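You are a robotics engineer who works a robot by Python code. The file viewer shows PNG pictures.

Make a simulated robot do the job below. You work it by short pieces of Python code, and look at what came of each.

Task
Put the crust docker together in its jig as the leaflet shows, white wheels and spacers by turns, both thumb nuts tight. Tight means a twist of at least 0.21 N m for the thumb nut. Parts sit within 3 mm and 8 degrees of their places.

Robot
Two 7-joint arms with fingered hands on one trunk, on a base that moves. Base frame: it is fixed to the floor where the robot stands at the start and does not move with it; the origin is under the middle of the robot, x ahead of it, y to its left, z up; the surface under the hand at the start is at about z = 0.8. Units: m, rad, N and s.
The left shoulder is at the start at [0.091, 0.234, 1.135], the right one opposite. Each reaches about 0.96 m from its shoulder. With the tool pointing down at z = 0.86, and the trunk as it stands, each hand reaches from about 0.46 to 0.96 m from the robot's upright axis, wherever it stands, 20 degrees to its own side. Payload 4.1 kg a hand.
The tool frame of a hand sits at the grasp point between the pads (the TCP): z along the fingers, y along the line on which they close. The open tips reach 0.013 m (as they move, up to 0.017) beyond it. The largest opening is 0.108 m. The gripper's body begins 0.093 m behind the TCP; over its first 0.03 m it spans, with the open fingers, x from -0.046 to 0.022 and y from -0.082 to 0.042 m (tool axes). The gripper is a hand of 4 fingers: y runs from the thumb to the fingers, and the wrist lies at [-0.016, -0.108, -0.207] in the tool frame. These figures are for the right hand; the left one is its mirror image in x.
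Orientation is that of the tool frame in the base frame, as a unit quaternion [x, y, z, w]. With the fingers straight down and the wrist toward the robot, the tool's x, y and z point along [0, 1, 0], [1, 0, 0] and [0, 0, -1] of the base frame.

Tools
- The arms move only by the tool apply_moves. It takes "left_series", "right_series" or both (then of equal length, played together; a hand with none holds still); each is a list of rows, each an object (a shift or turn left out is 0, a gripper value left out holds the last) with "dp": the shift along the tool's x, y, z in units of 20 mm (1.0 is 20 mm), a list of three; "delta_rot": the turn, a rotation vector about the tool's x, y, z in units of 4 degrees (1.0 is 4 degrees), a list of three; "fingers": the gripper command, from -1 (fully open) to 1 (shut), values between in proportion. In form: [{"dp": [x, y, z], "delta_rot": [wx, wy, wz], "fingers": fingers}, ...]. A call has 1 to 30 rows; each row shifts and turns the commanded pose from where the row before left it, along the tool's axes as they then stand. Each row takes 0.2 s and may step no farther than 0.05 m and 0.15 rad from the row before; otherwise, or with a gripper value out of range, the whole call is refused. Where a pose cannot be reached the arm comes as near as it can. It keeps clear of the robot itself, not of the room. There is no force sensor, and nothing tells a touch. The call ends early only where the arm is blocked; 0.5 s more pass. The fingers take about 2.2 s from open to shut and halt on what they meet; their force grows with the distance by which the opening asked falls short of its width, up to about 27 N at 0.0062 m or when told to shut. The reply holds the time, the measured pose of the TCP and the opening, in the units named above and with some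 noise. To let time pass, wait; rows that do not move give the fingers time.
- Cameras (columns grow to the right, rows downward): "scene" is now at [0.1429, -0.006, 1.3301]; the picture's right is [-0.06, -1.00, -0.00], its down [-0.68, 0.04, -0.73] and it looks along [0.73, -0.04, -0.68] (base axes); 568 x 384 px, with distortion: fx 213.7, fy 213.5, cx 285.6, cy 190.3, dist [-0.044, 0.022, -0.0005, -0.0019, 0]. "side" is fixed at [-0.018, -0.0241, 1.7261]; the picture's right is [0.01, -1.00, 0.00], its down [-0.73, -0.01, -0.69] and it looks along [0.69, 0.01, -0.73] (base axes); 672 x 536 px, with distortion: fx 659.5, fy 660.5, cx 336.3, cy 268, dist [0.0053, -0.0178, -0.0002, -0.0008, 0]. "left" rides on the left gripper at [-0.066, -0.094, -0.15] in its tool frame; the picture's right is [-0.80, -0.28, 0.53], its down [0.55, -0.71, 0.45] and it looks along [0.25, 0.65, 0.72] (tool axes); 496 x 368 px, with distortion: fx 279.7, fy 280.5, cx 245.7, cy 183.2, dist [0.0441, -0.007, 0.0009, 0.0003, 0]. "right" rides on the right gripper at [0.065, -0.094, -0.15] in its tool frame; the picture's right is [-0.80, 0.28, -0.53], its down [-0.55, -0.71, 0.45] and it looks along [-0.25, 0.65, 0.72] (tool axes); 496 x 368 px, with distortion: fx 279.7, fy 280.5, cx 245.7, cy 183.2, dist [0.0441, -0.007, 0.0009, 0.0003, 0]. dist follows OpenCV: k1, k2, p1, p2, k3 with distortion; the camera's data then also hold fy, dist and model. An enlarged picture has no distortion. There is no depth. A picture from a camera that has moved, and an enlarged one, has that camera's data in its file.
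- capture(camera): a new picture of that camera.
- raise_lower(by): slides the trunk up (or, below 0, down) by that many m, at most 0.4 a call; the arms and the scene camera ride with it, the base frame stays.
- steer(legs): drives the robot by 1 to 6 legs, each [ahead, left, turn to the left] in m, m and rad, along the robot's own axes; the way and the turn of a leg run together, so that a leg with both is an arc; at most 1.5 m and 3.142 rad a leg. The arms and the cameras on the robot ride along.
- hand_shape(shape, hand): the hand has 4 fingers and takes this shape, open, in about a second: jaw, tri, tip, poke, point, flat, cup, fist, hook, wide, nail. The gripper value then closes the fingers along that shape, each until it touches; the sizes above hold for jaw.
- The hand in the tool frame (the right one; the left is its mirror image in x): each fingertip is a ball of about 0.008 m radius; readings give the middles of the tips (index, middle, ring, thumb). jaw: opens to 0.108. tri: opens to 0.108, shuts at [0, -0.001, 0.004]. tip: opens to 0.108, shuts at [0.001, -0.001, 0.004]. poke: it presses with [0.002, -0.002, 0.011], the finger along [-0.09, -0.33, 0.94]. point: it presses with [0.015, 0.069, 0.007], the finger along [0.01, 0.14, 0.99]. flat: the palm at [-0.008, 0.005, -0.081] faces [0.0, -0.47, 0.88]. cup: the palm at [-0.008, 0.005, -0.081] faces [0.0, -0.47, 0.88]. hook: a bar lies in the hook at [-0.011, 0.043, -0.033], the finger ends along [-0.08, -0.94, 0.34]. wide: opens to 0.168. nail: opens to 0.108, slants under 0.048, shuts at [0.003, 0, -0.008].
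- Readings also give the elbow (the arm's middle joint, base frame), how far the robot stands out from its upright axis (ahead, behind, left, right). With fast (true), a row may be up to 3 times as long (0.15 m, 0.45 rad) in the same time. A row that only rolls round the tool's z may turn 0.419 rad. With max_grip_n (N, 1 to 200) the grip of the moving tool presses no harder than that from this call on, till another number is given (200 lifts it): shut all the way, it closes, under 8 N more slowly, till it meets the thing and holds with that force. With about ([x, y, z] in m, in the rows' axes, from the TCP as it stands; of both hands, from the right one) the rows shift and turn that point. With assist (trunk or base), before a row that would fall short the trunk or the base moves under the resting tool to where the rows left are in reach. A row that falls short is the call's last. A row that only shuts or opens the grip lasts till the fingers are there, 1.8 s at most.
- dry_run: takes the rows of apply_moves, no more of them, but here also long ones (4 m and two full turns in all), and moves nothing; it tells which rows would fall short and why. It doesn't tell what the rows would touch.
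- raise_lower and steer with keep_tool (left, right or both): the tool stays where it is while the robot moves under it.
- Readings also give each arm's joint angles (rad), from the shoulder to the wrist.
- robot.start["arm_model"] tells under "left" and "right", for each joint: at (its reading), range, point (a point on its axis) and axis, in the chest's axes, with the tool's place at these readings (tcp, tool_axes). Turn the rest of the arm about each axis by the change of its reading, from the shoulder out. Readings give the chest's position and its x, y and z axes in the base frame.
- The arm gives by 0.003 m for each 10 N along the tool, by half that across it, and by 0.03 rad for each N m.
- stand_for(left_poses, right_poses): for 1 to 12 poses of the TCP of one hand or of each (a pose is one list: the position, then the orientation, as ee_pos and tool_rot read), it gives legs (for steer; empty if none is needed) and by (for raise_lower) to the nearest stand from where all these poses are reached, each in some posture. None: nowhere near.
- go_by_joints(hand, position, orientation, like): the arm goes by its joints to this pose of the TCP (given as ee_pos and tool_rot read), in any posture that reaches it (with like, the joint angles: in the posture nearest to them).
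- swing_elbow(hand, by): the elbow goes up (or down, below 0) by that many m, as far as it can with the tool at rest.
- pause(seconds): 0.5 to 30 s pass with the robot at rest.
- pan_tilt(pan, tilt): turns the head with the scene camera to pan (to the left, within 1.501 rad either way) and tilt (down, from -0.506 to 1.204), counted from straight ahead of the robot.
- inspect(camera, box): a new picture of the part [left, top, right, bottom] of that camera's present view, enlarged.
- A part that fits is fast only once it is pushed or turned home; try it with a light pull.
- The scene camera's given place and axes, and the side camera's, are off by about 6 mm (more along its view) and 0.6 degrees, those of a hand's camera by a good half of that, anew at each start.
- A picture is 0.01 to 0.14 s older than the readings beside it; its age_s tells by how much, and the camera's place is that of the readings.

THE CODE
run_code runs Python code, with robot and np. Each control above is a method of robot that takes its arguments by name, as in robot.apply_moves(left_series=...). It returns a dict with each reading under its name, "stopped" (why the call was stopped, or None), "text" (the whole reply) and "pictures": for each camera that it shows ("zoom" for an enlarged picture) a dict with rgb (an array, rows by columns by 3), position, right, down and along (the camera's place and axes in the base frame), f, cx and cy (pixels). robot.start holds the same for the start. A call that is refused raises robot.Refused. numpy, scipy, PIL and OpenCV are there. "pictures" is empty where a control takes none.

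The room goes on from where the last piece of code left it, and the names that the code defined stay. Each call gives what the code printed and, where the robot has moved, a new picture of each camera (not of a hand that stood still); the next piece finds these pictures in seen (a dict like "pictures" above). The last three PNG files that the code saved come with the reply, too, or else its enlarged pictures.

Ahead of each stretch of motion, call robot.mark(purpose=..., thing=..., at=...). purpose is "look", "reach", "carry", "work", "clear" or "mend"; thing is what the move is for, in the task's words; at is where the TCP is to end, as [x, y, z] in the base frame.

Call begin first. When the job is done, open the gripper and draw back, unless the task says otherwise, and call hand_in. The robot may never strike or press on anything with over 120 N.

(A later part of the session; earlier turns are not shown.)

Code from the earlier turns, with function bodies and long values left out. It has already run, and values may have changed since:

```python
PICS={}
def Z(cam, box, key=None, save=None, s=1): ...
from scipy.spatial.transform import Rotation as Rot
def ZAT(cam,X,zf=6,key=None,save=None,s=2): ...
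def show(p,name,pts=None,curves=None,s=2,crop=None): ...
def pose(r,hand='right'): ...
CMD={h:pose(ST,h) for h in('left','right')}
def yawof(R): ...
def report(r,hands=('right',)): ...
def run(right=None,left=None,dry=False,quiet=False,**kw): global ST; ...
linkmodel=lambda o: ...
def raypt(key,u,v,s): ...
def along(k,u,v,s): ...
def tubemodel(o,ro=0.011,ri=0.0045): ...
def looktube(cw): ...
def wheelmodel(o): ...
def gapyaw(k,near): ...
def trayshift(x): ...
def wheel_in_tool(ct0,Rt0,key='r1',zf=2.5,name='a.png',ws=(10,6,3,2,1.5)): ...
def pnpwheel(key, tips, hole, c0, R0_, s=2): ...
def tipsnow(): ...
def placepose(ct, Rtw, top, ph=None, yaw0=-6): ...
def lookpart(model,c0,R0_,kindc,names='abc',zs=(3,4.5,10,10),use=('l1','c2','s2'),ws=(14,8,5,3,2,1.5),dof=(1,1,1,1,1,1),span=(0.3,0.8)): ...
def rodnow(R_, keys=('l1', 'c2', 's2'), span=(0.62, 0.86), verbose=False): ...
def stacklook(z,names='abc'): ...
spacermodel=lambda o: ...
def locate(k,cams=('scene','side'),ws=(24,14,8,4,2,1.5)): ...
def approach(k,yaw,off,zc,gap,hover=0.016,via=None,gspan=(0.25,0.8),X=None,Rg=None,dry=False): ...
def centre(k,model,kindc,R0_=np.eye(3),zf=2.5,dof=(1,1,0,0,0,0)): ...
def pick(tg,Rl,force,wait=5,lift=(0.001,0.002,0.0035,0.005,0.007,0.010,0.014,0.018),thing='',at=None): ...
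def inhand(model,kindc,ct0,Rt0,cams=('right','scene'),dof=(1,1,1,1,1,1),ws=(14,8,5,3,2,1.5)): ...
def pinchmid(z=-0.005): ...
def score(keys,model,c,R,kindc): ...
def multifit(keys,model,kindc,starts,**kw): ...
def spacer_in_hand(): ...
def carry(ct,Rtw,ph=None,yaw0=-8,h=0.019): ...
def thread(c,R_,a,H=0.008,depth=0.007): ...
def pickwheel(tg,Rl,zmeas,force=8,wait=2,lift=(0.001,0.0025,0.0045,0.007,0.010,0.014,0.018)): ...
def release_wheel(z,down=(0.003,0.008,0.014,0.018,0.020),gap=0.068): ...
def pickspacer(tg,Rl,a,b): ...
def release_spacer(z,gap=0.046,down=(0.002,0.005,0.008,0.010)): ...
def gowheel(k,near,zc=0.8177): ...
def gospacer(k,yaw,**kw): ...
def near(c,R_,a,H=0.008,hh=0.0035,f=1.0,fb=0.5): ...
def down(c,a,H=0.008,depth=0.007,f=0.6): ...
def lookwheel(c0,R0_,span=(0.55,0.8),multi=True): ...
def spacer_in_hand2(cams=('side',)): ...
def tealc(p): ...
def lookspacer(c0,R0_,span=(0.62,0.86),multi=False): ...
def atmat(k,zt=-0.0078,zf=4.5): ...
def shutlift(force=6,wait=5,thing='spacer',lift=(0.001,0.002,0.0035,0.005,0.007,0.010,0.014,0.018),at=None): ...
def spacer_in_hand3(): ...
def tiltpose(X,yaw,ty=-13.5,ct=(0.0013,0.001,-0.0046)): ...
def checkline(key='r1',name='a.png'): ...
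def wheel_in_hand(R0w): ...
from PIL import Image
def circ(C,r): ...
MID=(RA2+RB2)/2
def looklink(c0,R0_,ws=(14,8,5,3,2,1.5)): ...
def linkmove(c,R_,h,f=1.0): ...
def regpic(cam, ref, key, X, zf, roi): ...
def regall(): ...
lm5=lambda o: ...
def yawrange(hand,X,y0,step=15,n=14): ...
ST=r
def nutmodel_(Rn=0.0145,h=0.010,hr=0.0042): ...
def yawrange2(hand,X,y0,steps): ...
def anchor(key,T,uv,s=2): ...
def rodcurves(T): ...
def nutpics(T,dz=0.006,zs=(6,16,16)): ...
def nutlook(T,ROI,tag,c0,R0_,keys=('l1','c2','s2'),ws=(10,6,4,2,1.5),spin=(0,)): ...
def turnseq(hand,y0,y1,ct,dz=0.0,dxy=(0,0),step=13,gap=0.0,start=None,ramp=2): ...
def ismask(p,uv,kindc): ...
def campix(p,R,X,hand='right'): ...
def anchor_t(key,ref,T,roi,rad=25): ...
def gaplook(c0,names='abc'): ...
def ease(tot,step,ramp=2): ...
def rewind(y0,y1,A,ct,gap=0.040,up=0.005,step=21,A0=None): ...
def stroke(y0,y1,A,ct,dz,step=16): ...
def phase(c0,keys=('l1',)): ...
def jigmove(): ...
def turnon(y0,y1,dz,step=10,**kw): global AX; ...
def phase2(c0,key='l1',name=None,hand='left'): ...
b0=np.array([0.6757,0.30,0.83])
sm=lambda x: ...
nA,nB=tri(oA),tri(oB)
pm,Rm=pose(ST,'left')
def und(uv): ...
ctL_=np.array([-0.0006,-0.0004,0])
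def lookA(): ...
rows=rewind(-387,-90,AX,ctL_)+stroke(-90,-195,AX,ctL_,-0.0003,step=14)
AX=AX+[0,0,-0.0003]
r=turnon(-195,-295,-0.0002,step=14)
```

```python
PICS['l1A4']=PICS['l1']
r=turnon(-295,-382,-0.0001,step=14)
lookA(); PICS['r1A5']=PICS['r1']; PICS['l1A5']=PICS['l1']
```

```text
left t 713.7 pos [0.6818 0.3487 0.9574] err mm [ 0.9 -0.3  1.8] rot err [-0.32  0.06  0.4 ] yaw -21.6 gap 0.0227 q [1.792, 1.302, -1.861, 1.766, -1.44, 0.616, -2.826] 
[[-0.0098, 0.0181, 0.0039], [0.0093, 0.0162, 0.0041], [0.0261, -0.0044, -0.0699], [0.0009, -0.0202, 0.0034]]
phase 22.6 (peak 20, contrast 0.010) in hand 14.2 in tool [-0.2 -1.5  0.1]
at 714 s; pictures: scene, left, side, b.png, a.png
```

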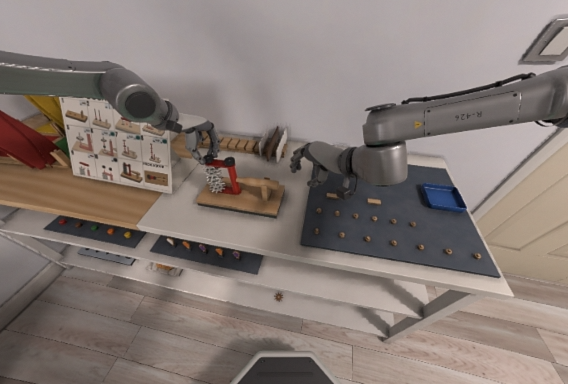

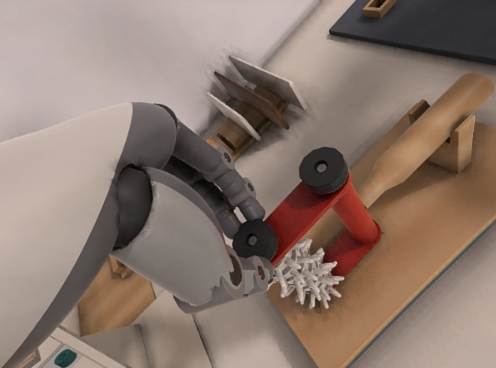

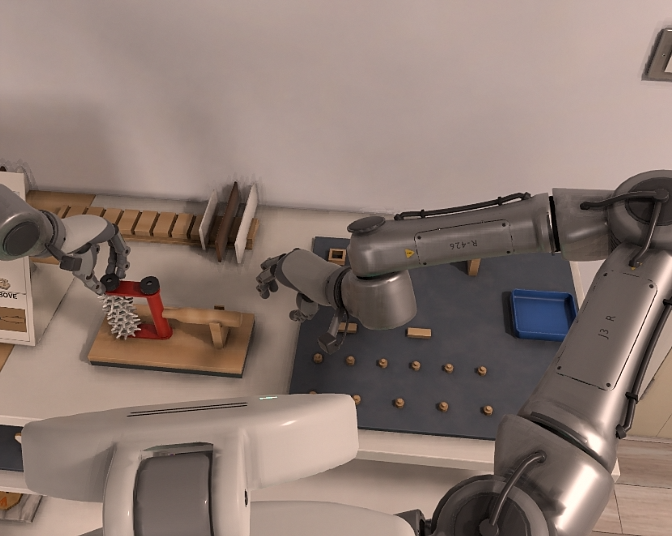

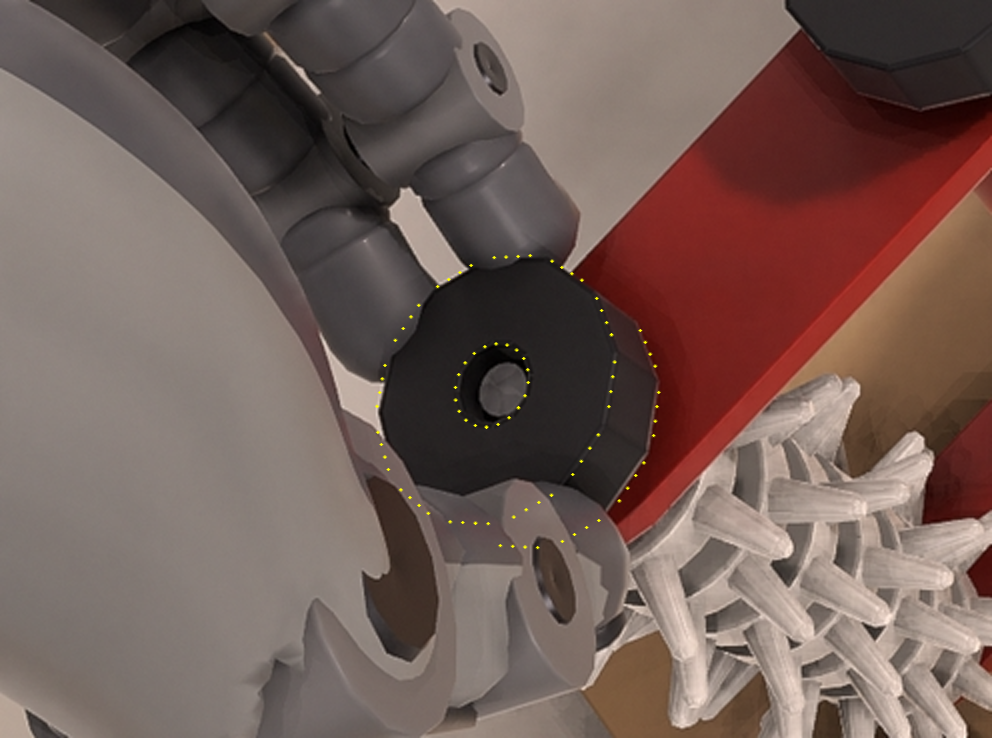

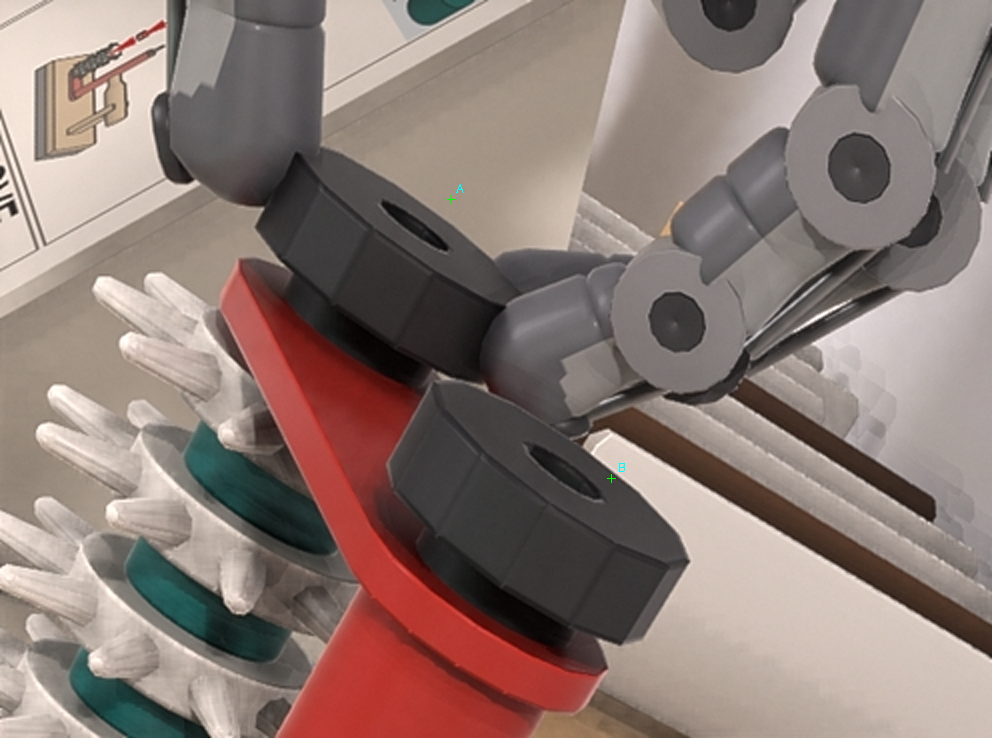

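```python
p0,R0_=CMD['left']
r=run(left=[(p0,R0_,0.0)]+stroke(-382,-391,AX,ctL_,0.0,step=5)[1:],max_grip_n=16); print(r['left_fingertips'])
lookA(); PICS['r1A6']=PICS['r1']; PICS['l1A6']=PICS['l1']
ZAT('right',[b0],4,'t1'); show(PICS['t1'],'c.png')
```

```text
left t 715.1 pos [0.682  0.3491 0.9587] err mm [1.1 0.2 3.1] rot err [-0.37  0.19  2.85] yaw -28.2 gap 0.02 q [1.487, 1.316, -1.449, 1.731, -1.456, 0.785, -3.011] 
[[-0.0098, 0.0181, 0.0039], [0.0093, 0.0165, 0.0037], [0.0261, -0.0044, -0.0699], [0.0009, -0.0202, 0.0034]]
phase 15.8 (peak 15, contrast 0.005) in hand 14.0 in tool [-2.9 -1.4  1.4]
at 715 s; pictures: scene, left, side, b.png, a.png, c.png
```

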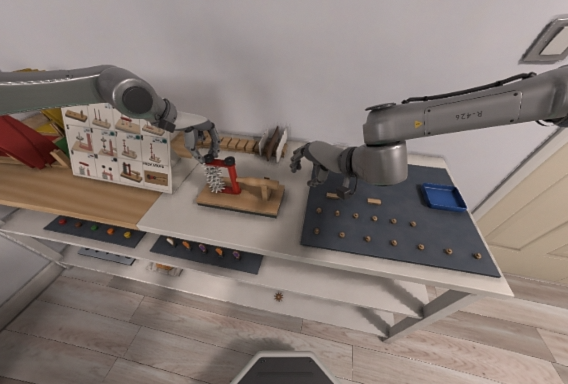

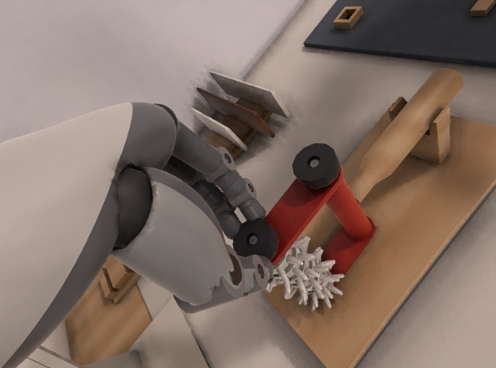

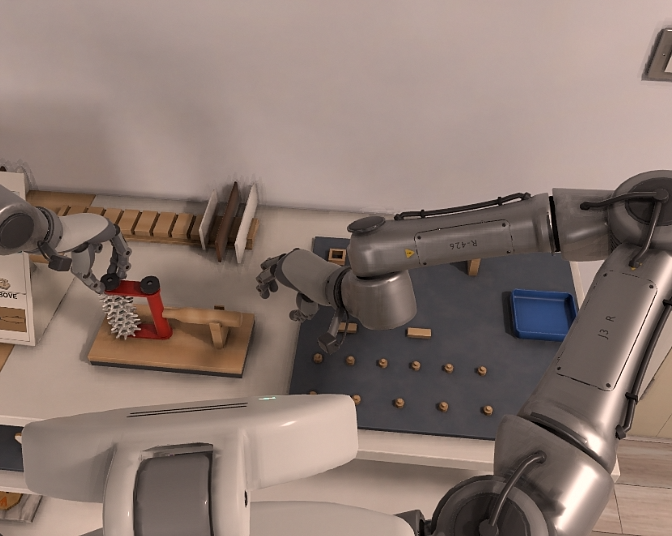

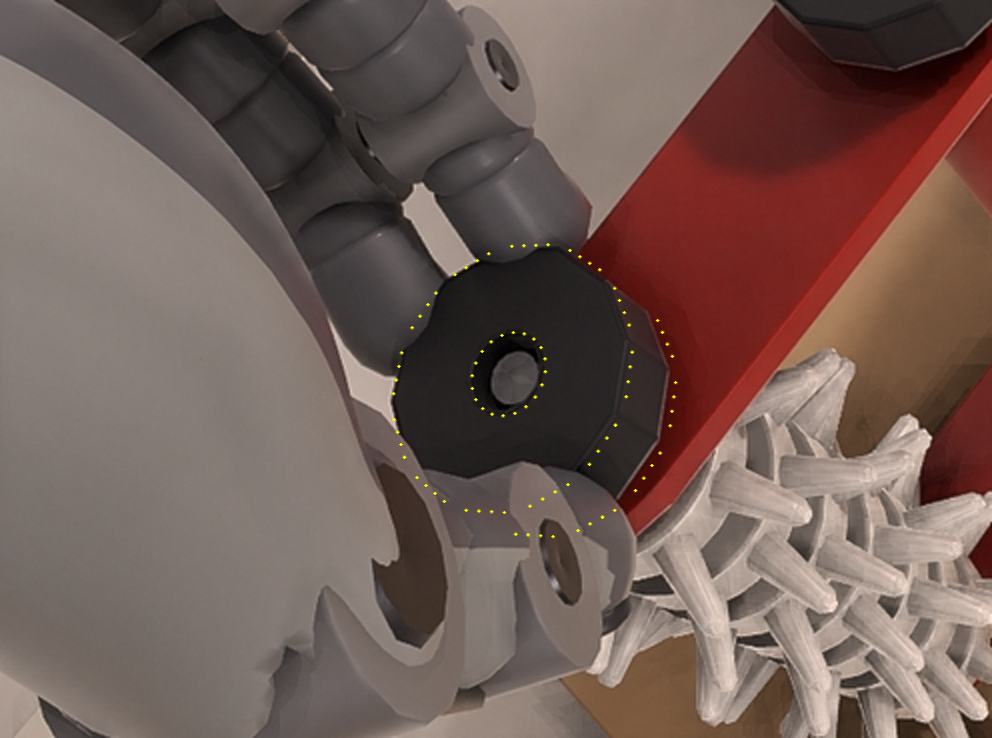

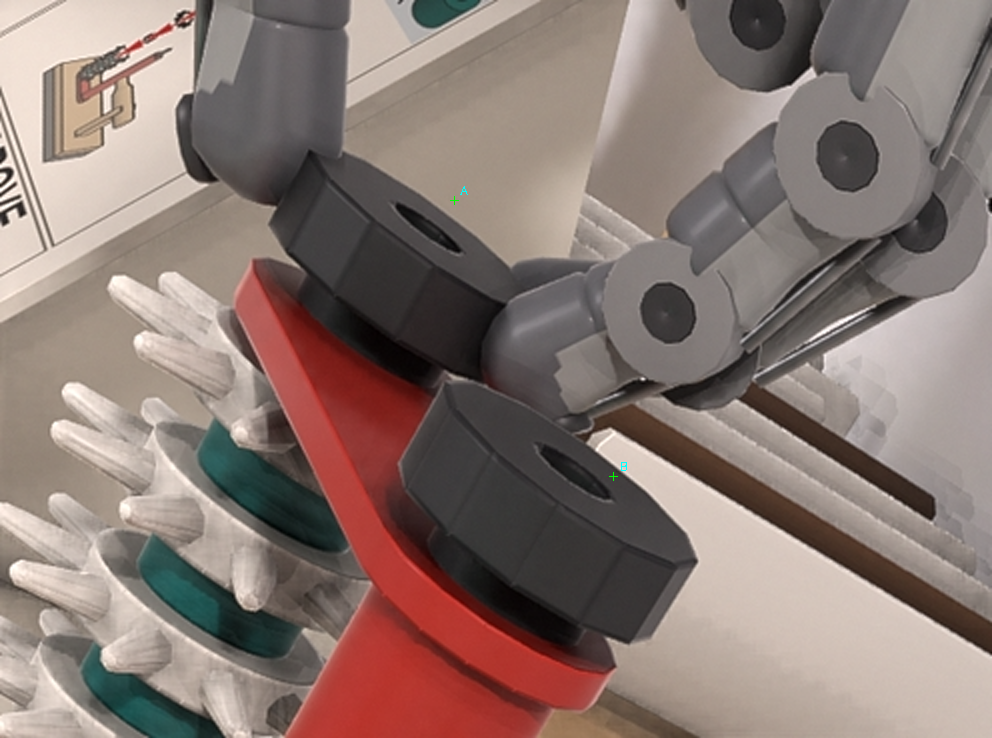

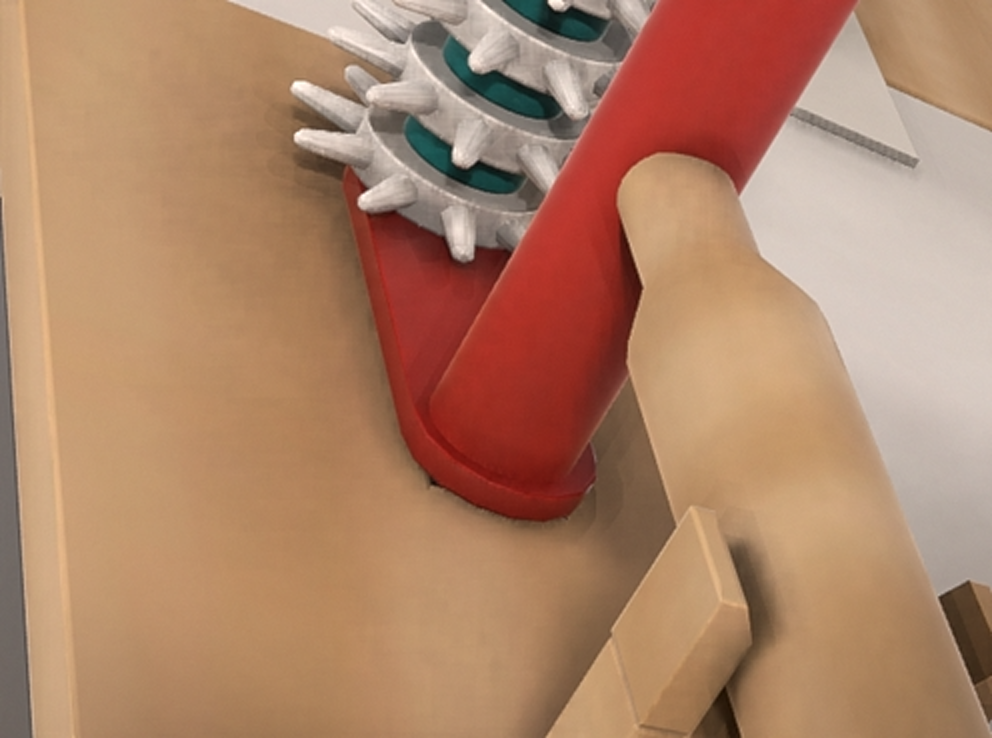

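```python
AX=AX+[0,0,-0.0005]; print(AX)
robot.mark(purpose='work',thing='thumb nut on the wheel rod',at=[float(a) for a in AX])
rows=rewind(-391,-180,AX,ctL_)+stroke(-180,-197,AX,ctL_,0.0,step=7)
r=run(left=rows,max_grip_n=14); print(r['left_fingertips'])
lookA(); PICS['r1A7']=PICS['r1']; PICS['l1A7']=PICS['l1']
```

```text
[0.6803 0.3486 0.9551]
left t 722.6 pos [0.6787 0.3474 0.9586] err mm [-1.  -0.8  3.5] rot err [-0.28 -0.2   2.87] yaw 165.9 gap 0.0208 q [1.805, 0.726, -2.03, 1.014, -0.873, 1.887, 0.068] 
[[-0.0098, 0.0165, 0.0039], [0.0103, 0.0165, 0.0043], [0.0261, -0.0044, -0.0699], [0.0009, -0.021, 0.0035]]
phase 28.3 (peak 24, contrast 0.014) in hand 12.4 in tool [-0.   0.5  1.8]
at 723 s; pictures: scene, left, side, b.png, a.png
```

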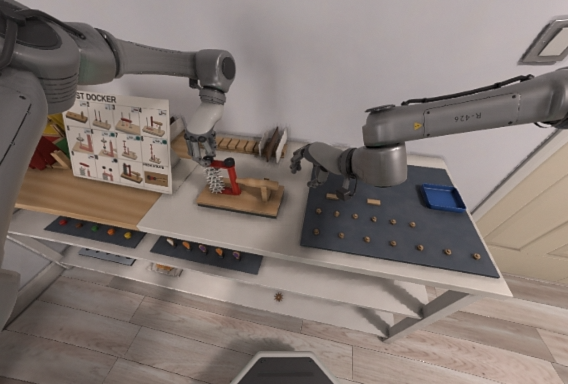

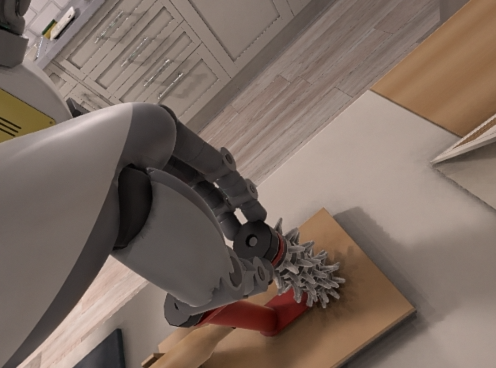

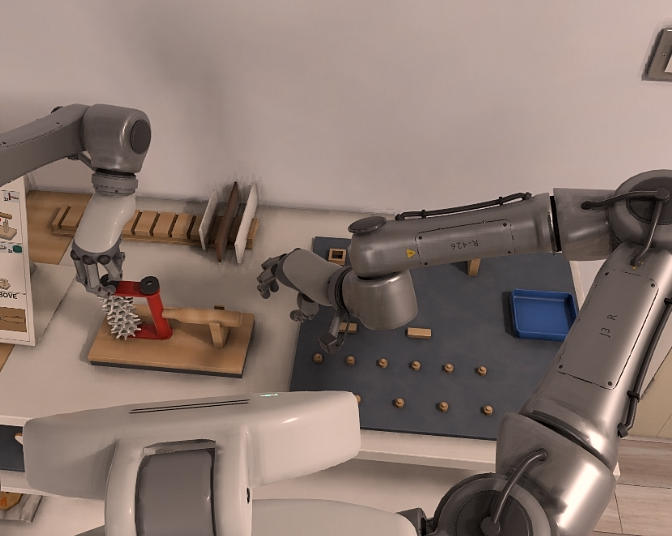

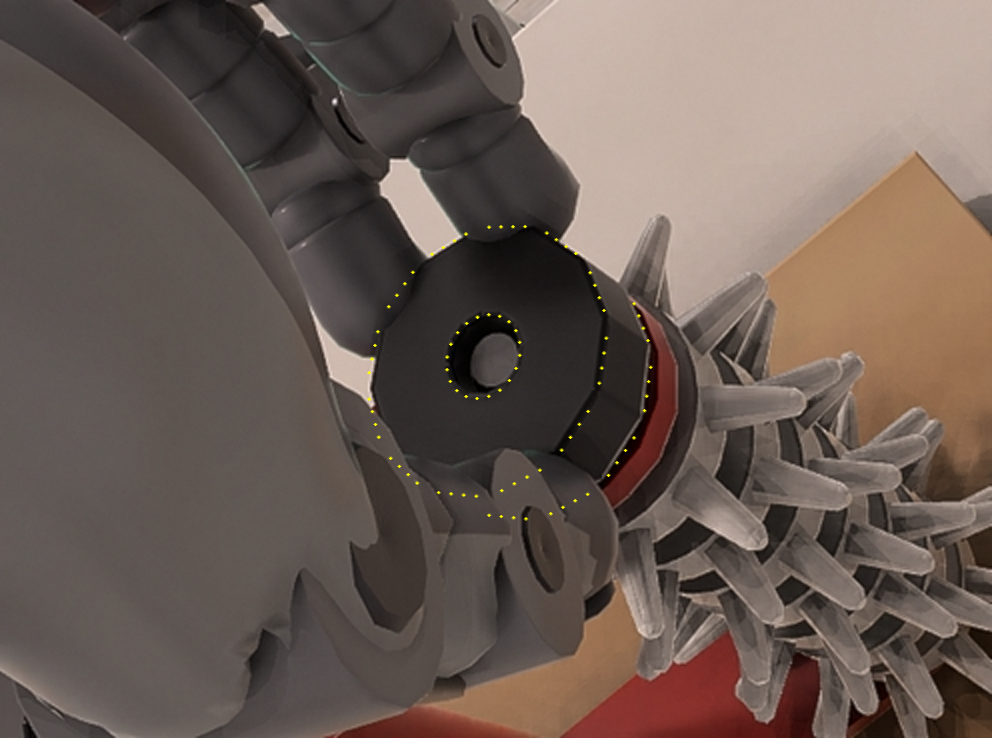

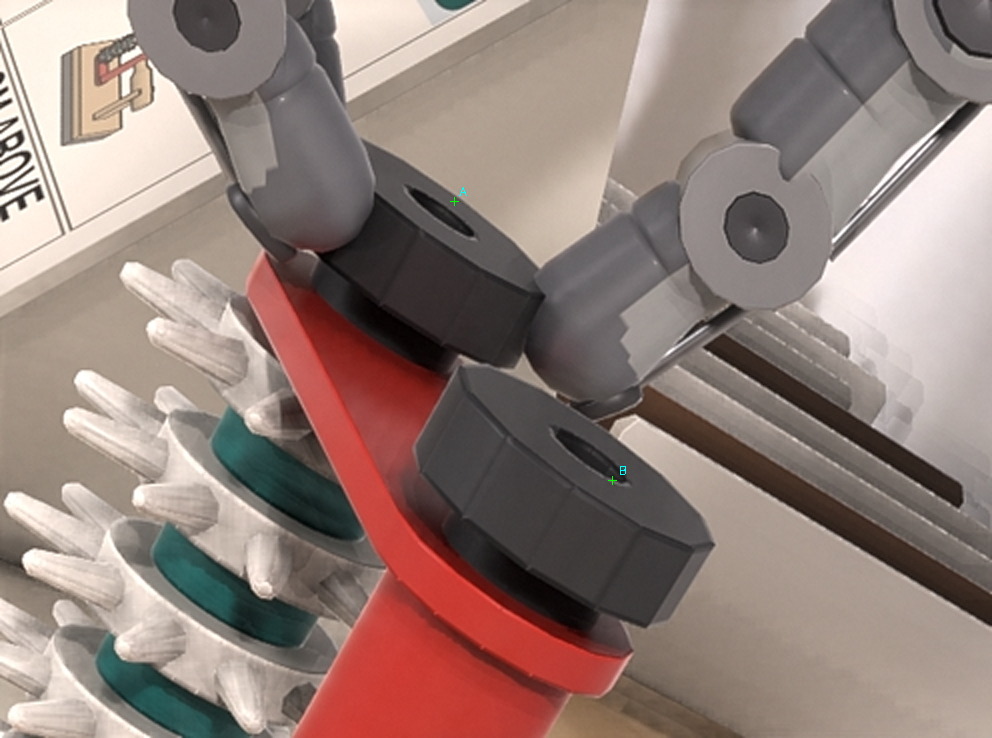

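```python
import re
def dry_tips(dp):
    t=robot.dry_run(left_series=[{'dp':[float(a) for a in np.array(dp)/0.02]}])['text']
    m=re.search(r'base frame\): (\[\[.*?\]\])',t)
    return (np.array(eval(m.group(1))) if m else None),t
a,t=dry_tips([0,0,0]); print(t)
a,t=dry_tips([1.0,0,0]); print(t)
a,t=dry_tips([0.2,0,0]); print(t)
print(ST['text'])
```

```text
every row is in reach
left fingertips at the last pose, as now bent (base frame): [[0.665, 0.362, 0.953], [0.661, 0.343, 0.953], [0.676, 0.322, 1.028], [0.699, 0.342, 0.954]]
left hand would fall short: row 1 (row 1: the arm would meet the other arm; short by 0.662 m and 0.0 rad; no clear posture reaches the last pose from here; it does with the base 0.0 m ahead and -0.6 to the left and the trunk moved by -0.15; with assist the robot looks for a place from which the rows are in reach)
left fingertips at the last pose, as now bent (base frame): [[0.423, -0.608, 0.956], [0.419, -0.628, 0.956], [0.434, -0.649, 1.031], [0.457, -0.628, 0.957]]
every row is in reach
left fingertips at the last pose, as now bent (base frame): [[0.617, 0.168, 0.954], [0.613, 0.149, 0.954], [0.628, 0.127, 1.029], [0.651, 0.148, 0.955]]
clock: 722.6
left_ee_pos: [0.6787, 0.3474, 0.9586]
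left_tool_rot: [-0.615, 0.789, -0.003, 0.0]
left_finger_gap: 0.0208
left_shape: tri
left_fingertips: [[-0.0098, 0.0165, 0.0039], [0.0103, 0.0165, 0.0043], [0.0261, -0.0044, -0.0699], [0.0009, -0.021, 0.0035]]
left_joint angles: [1.805, 0.726, -2.03, 1.014, -0.873, 1.887, 0.068]
left_elbow: [0.4815, 0.4465, 1.2514]
right_ee_pos: [0.6598, 0.0726, 0.9315]
right_tool_rot: [0.333, 0.918, 0.201, 0.077]
right_finger_gap: 0.0392
right_shape: tri
right_fingertips: [[0.01, 0.0288, 0.0036], [-0.0098, 0.0274, 0.0048], [-0.0273, -0.0087, -0.0604], [-0.0028, -0.0281, 0.0029]]
right_joint angles: [1.646, 1.121, -1.637, 2.178, -2.644, 0.565, -1.735]
right_elbow: [0.5085, -0.3702, 1.2369]
left joints allow a turn about the tool's z of: [3.316, -2.793]
trunk travel left (down, up): [-0.625, 0.315]
robot x, y, heading: [0.0809, 0.0559, 0.115]
stands out: [0.802, 0.289, 0.42, 0.553]
chest position: [0.0846, 0.0565, 1.1204]
chest axes: [[0.9929, 0.1185, -0.0048], [-0.1185, 0.993, 0.0003], [0.0048, 0.0002, 1.0]]
head pan, tilt: [0.002, 0.798]
at 723 s; pictures: scene, side
```

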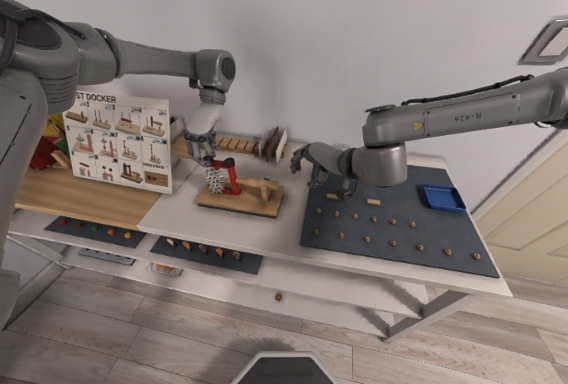

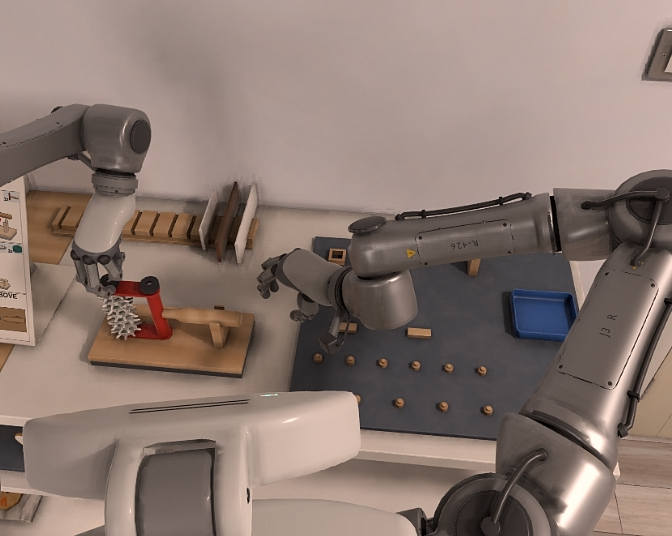

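```python
def truecmd():
    ax=[]
    for i in range(2):
        d=np.zeros(3); d[i]=3.5; a,_=dry_tips(d); b,_=dry_tips(-d); ax.append((a-b).mean(0)/7.0)
    R=np.c_[ax[0],ax[1],np.cross(ax[0],ax[1])]; u,_,vt=np.linalg.svd(R); R=u@vt
    tips=np.array(ST['left_fingertips']); ps=[]
    for k in range(6):
        d=np.random.uniform(-0.004,0.004,3); a,_=dry_tips(d); ps.append((a-(tips+d)@R.T).mean(0))
    return np.mean(ps,0),R
for k in range(2):
    pt,Rt=truecmd(); print(pt,'yaw %.2f'%yawof(Rt),'off',((pt-CMD['left'][0])*1000).round(1),np.degrees(Rot.from_matrix(Rt@CMD['left'][1].T).as_rotvec()).round(2))
pm,Rm=pose(ST,'left'); print(pm,yawof(Rm))
ys=[]
for k in range(5):
    c=robot.capture(camera='left'); print([c.get(k_) for k_ in('left_ee_pos','left_tool_rot')], c['pictures']['left']['along'])
```

```text
Traceback (most recent call last):
  File "code346", line 11, in <module>
    pt,Rt=truecmd(); print(pt,'yaw %.2f'%yawof(Rt),'off',((pt-CMD['left'][0])*1000).round(1),np.degrees(Rot.from_matrix(Rt@CMD['left'][1].T).as_rotvec()).round(2))
          ~~~~~~~^^
  File "code346", line 4, in truecmd
    d=np.zeros(3); d[i]=3.5; a,_=dry_tips(d); b,_=dry_tips(-d); ax.append((a-b).mean(0)/7.0)
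                                 ~~~~~~~~^^^
  File "code345", line 3, in dry_tips
    t=robot.dry_run(left_series=[{'dp':[float(a) for a in np.array(dp)/0.02]}])['text']
      ~~~~~~~~~~~~~^^^^^^^^^^^^^^^^^^^^^^^^^^^^^^^^^^^^^^^^^^^^^^^^^^^^^^^^^^^^
Refused: 175.0 is not a number from -75 to 75
at 723 s; pictures: none, as the robot has not moved
```

```python
def truecmd():
    ax=[]
    for i in range(2):
        d=np.zeros(3); d[i]=1.45; a,_=dry_tips(d); b,_=dry_tips(-d); ax.append((a-b).mean(0)/2.9)
    R=np.c_[ax[0],ax[1],np.cross(ax[0],ax[1])]; u,_,vt=np.linalg.svd(R); R=u@vt
    tips=np.array(ST['left_fingertips']); ps=[]
    for k in range(4):
        d=np.random.uniform(-0.004,0.004,3); a,_=dry_tips(d); ps.append((a-(tips+d)@R.T).mean(0))
    return np.mean(ps,0),R
for k in range(2):
    pt,Rt=truecmd(); print(pt,'yaw %.2f'%yawof(Rt),'off',((pt-CMD['left'][0])*1000).round(1),np.degrees(Rot.from_matrix(Rt@CMD['left'][1].T).as_rotvec()).round(2))
pm,Rm=pose(ST,'left'); print(pm,yawof(Rm))
for k in range(3):
    c=robot.capture(camera='left'); print([c.get(k_) for k_ in('left_ee_pos','left_tool_rot')], c['pictures']['left']['along'])
```

```text
[0.6791 0.3485 0.9575] yaw 165.97 off [-0.6  0.3  2.4] [-0.19 -0.09  2.97]
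[0.679  0.3482 0.9577] yaw 165.97 off [-0.7  0.   2.6] [-0.19 -0.09  2.97]
[0.6787 0.3474 0.9586] 165.87102618899445
[None, None] [-0.689  -0.0861 -0.7197]
[None, None] [-0.689  -0.0861 -0.7197]
[None, None] [-0.689  -0.0861 -0.7197]
at 723 s; pictures: scene, side
```

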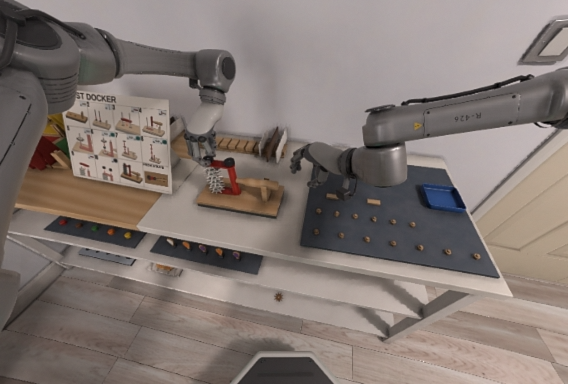

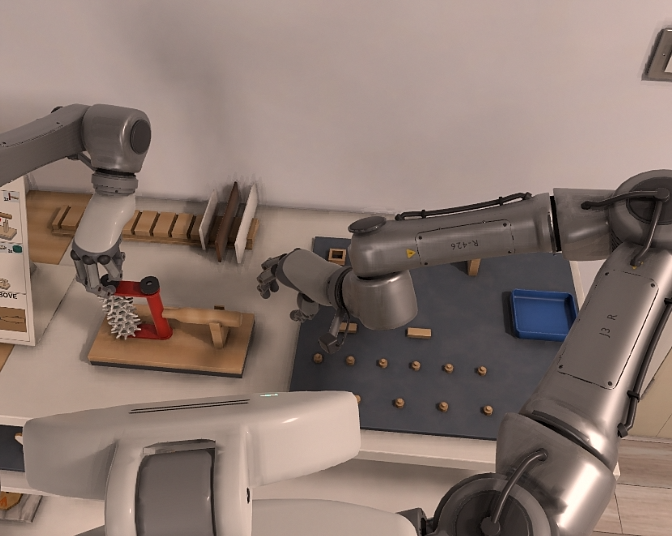

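```python
def dry_tips(dp,hand='left'):
    t=robot.dry_run(**{hand+'_series':[{'dp':[float(a) for a in np.array(dp)/0.02]}]})['text']
    m=re.search(hand+r' fingertips at the last pose.*?base frame\): (\[\[.*?\]\])',t)
    return (np.array(eval(m.group(1))) if m else None),t
def truecmd(hand='left'):
    ax=[]
    for i in range(2):
        d=np.zeros(3); d[i]=1.45; a,_=dry_tips(d,hand); b,_=dry_tips(-d,hand); ax.append((a-b).mean(0)/2.9)
    R=np.c_[ax[0],ax[1],np.cross(ax[0],ax[1])]; u,_,vt=np.linalg.svd(R); R=u@vt
    tips=np.array(ST[hand+'_fingertips']); ps=[]
    for k in range(4):
        d=np.random.uniform(-0.004,0.004,3); a,_=dry_tips(d,hand); ps.append((a-(tips+d)@R.T).mean(0))
    return np.mean(ps,0),R
pr,Rr=truecmd('right'); print(pr,((pr-CMD['right'][0])*1000).round(1),np.degrees(Rot.from_matrix(Rr@CMD['right'][1].T).as_rotvec()).round(2))
report(ST,['right'])
```

```text
[0.6592 0.0732 0.9314] [-0.8  3.2  1.4] [-0.17 -0.1  -0.14]
right t 722.6 pos [0.6598 0.0726 0.9315] err mm [-0.2  2.6  1.5] rot err [-0.39 -0.24  0.03] yaw 50.2 gap 0.0392 q [1.646, 1.121, -1.637, 2.178, -2.644, 0.565, -1.735]
at 723 s; pictures: scene, side
```

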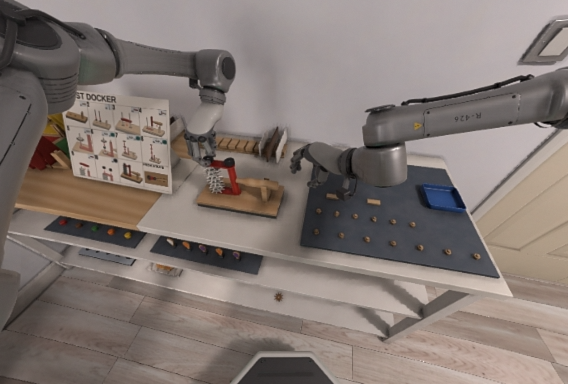

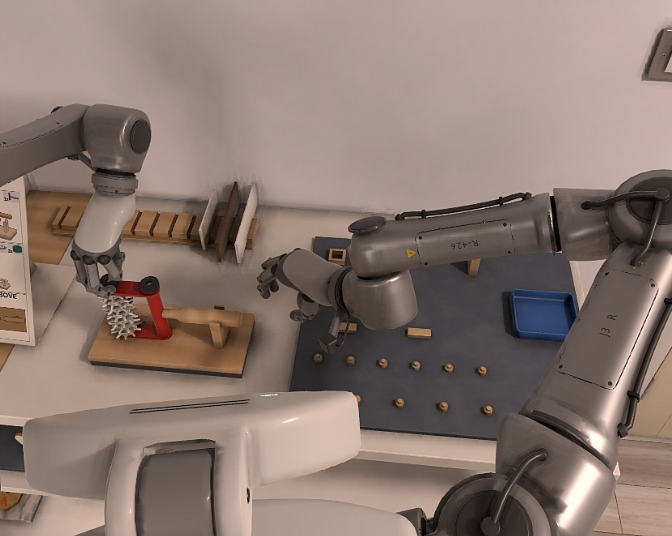

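```python
def rawl(key,name=None):
    p=Z('left',[222,205,290,275],key); 
    if name: show(p,name,s=2)
    return p
rawl('nA7')
y_prev=yawof(Rt)
r=turnon(-197,-222,-0.0008,step=9)
pt,Rt=truecmd(); print(pt,'dry yaw %.2f change %.2f'%(yawof(Rt),yawof(Rt)-y_prev))
lookA(); PICS['r1A8']=PICS['r1']; PICS['l1A8']=PICS['l1']
rawl('nA8')
gam=lambda a:(255*(a/255.)**0.55).astype('uint8')
Image.fromarray(np.hstack([gam(show(PICS[k],None,s=1.6)) for k in('nA7','nA8')])).save('c.png')
```

```text
left t 724.1 pos [0.6791 0.3484 0.9566] err mm [-0.5 -0.   2.3] rot err [-0.05  0.1   3.08] yaw 141.1 gap 0.0208 q [1.857, 0.719, -2.023, 1.131, -1.086, 1.852, -0.243] 
[[-0.0098, 0.0165, 0.0039], [0.0104, 0.0146, 0.0043], [0.0261, -0.0044, -0.0699], [0.0009, -0.021, 0.0035]]
[0.6786 0.3489 0.9566] dry yaw 140.97 change -25.00
phase 5.5 (peak 4, contrast 0.014) in hand 14.4 in tool [-0.1  1.1  0.6]
at 724 s; pictures: scene, left, side, b.png, a.png, c.png
```

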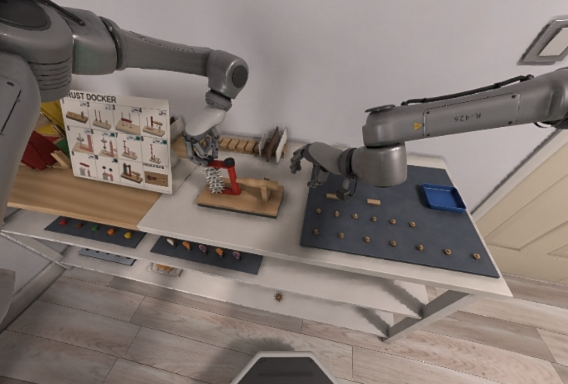

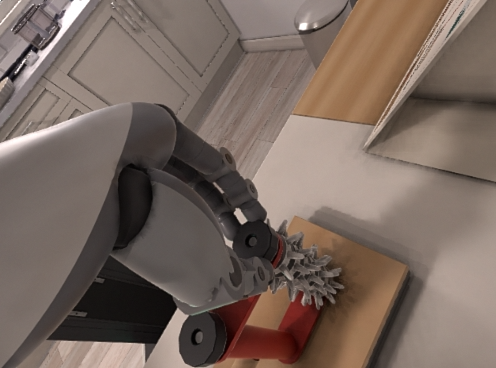

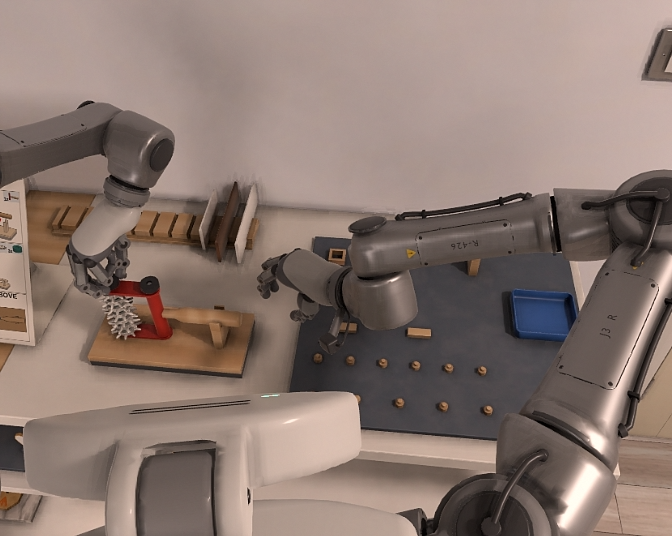

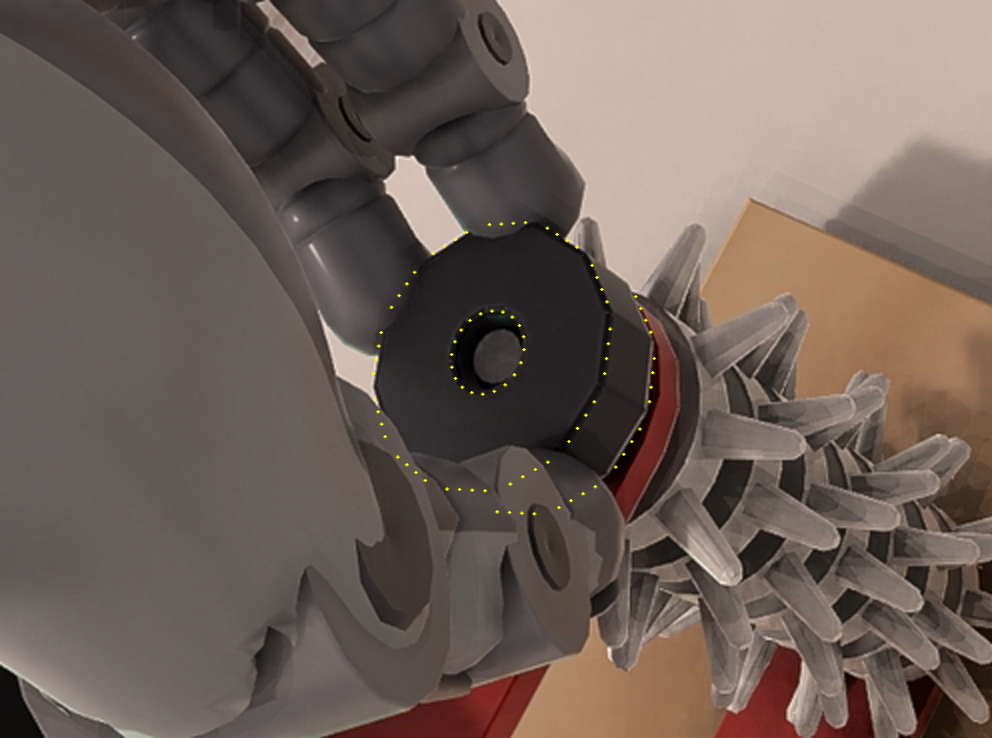

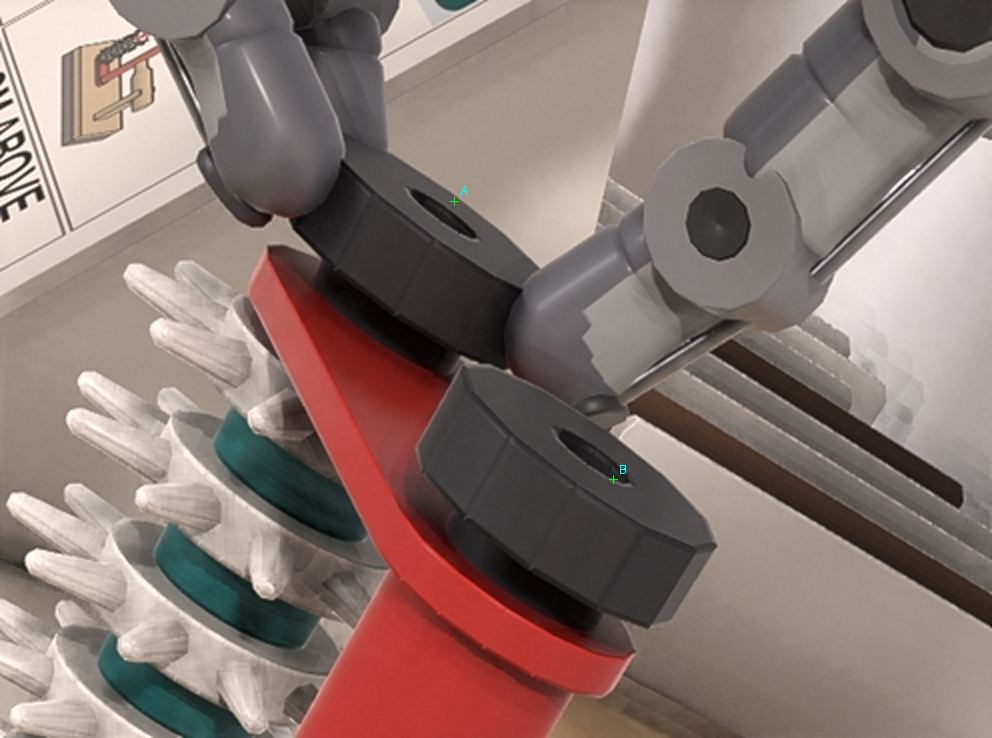

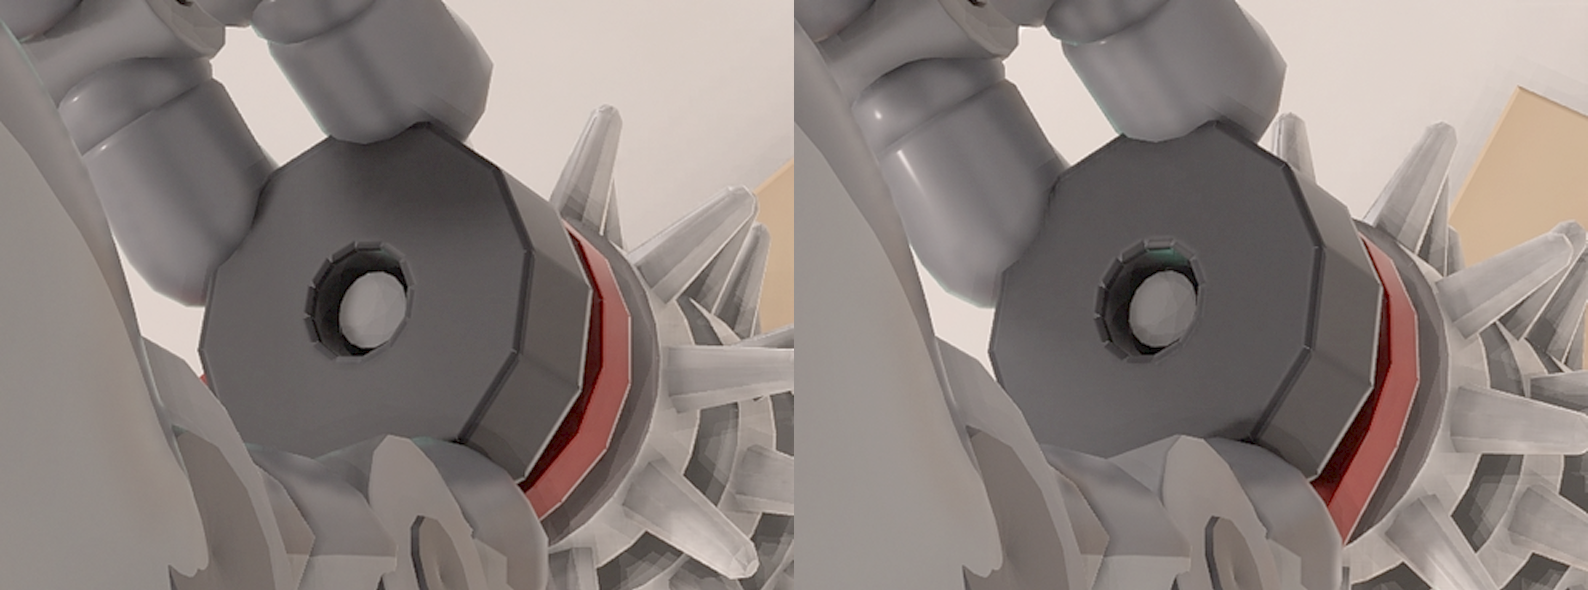

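```python
def chk(key):
    global LASTK
    pm,Rm=pose(ST,'left'); print('true lag %.2f'%(np.degrees(Rot.from_matrix(Rm@CMD['left'][1].T).as_rotvec())[2]-2.97))
    ZAT('right',[MID],5,'r1'); PICS['r'+key]=PICS['r1']; show(PICS['r1'],'a.png',{'A':nA,'B':nB})
    rawl(key); Image.fromarray(np.hstack([gam(show(PICS[k],None,s=1.6)) for k in(LASTK,key)])).save('c.png'); LASTK=key
LASTK='nA8'
r=turnon(-222,-300,-0.0002,step=13,max_grip_n=11)
chk('nA9')
```

```text
left t 726.2 pos [0.6788 0.3489 0.9571] err mm [-1.2 -0.4  3. ] rot err [-0.17 -0.19  3.18] yaw 63.2 gap 0.0205 q [2.007, 0.922, -2.004, 1.696, -1.674, 1.393, -1.054] 
[[-0.0092, 0.0179, 0.005], [0.0106, 0.0157, 0.0048], [0.0261, -0.0044, -0.0699], [0.0009, -0.021, 0.0035]]
true lag 0.21
at 726 s; pictures: scene, left, side, a.png, c.png
```

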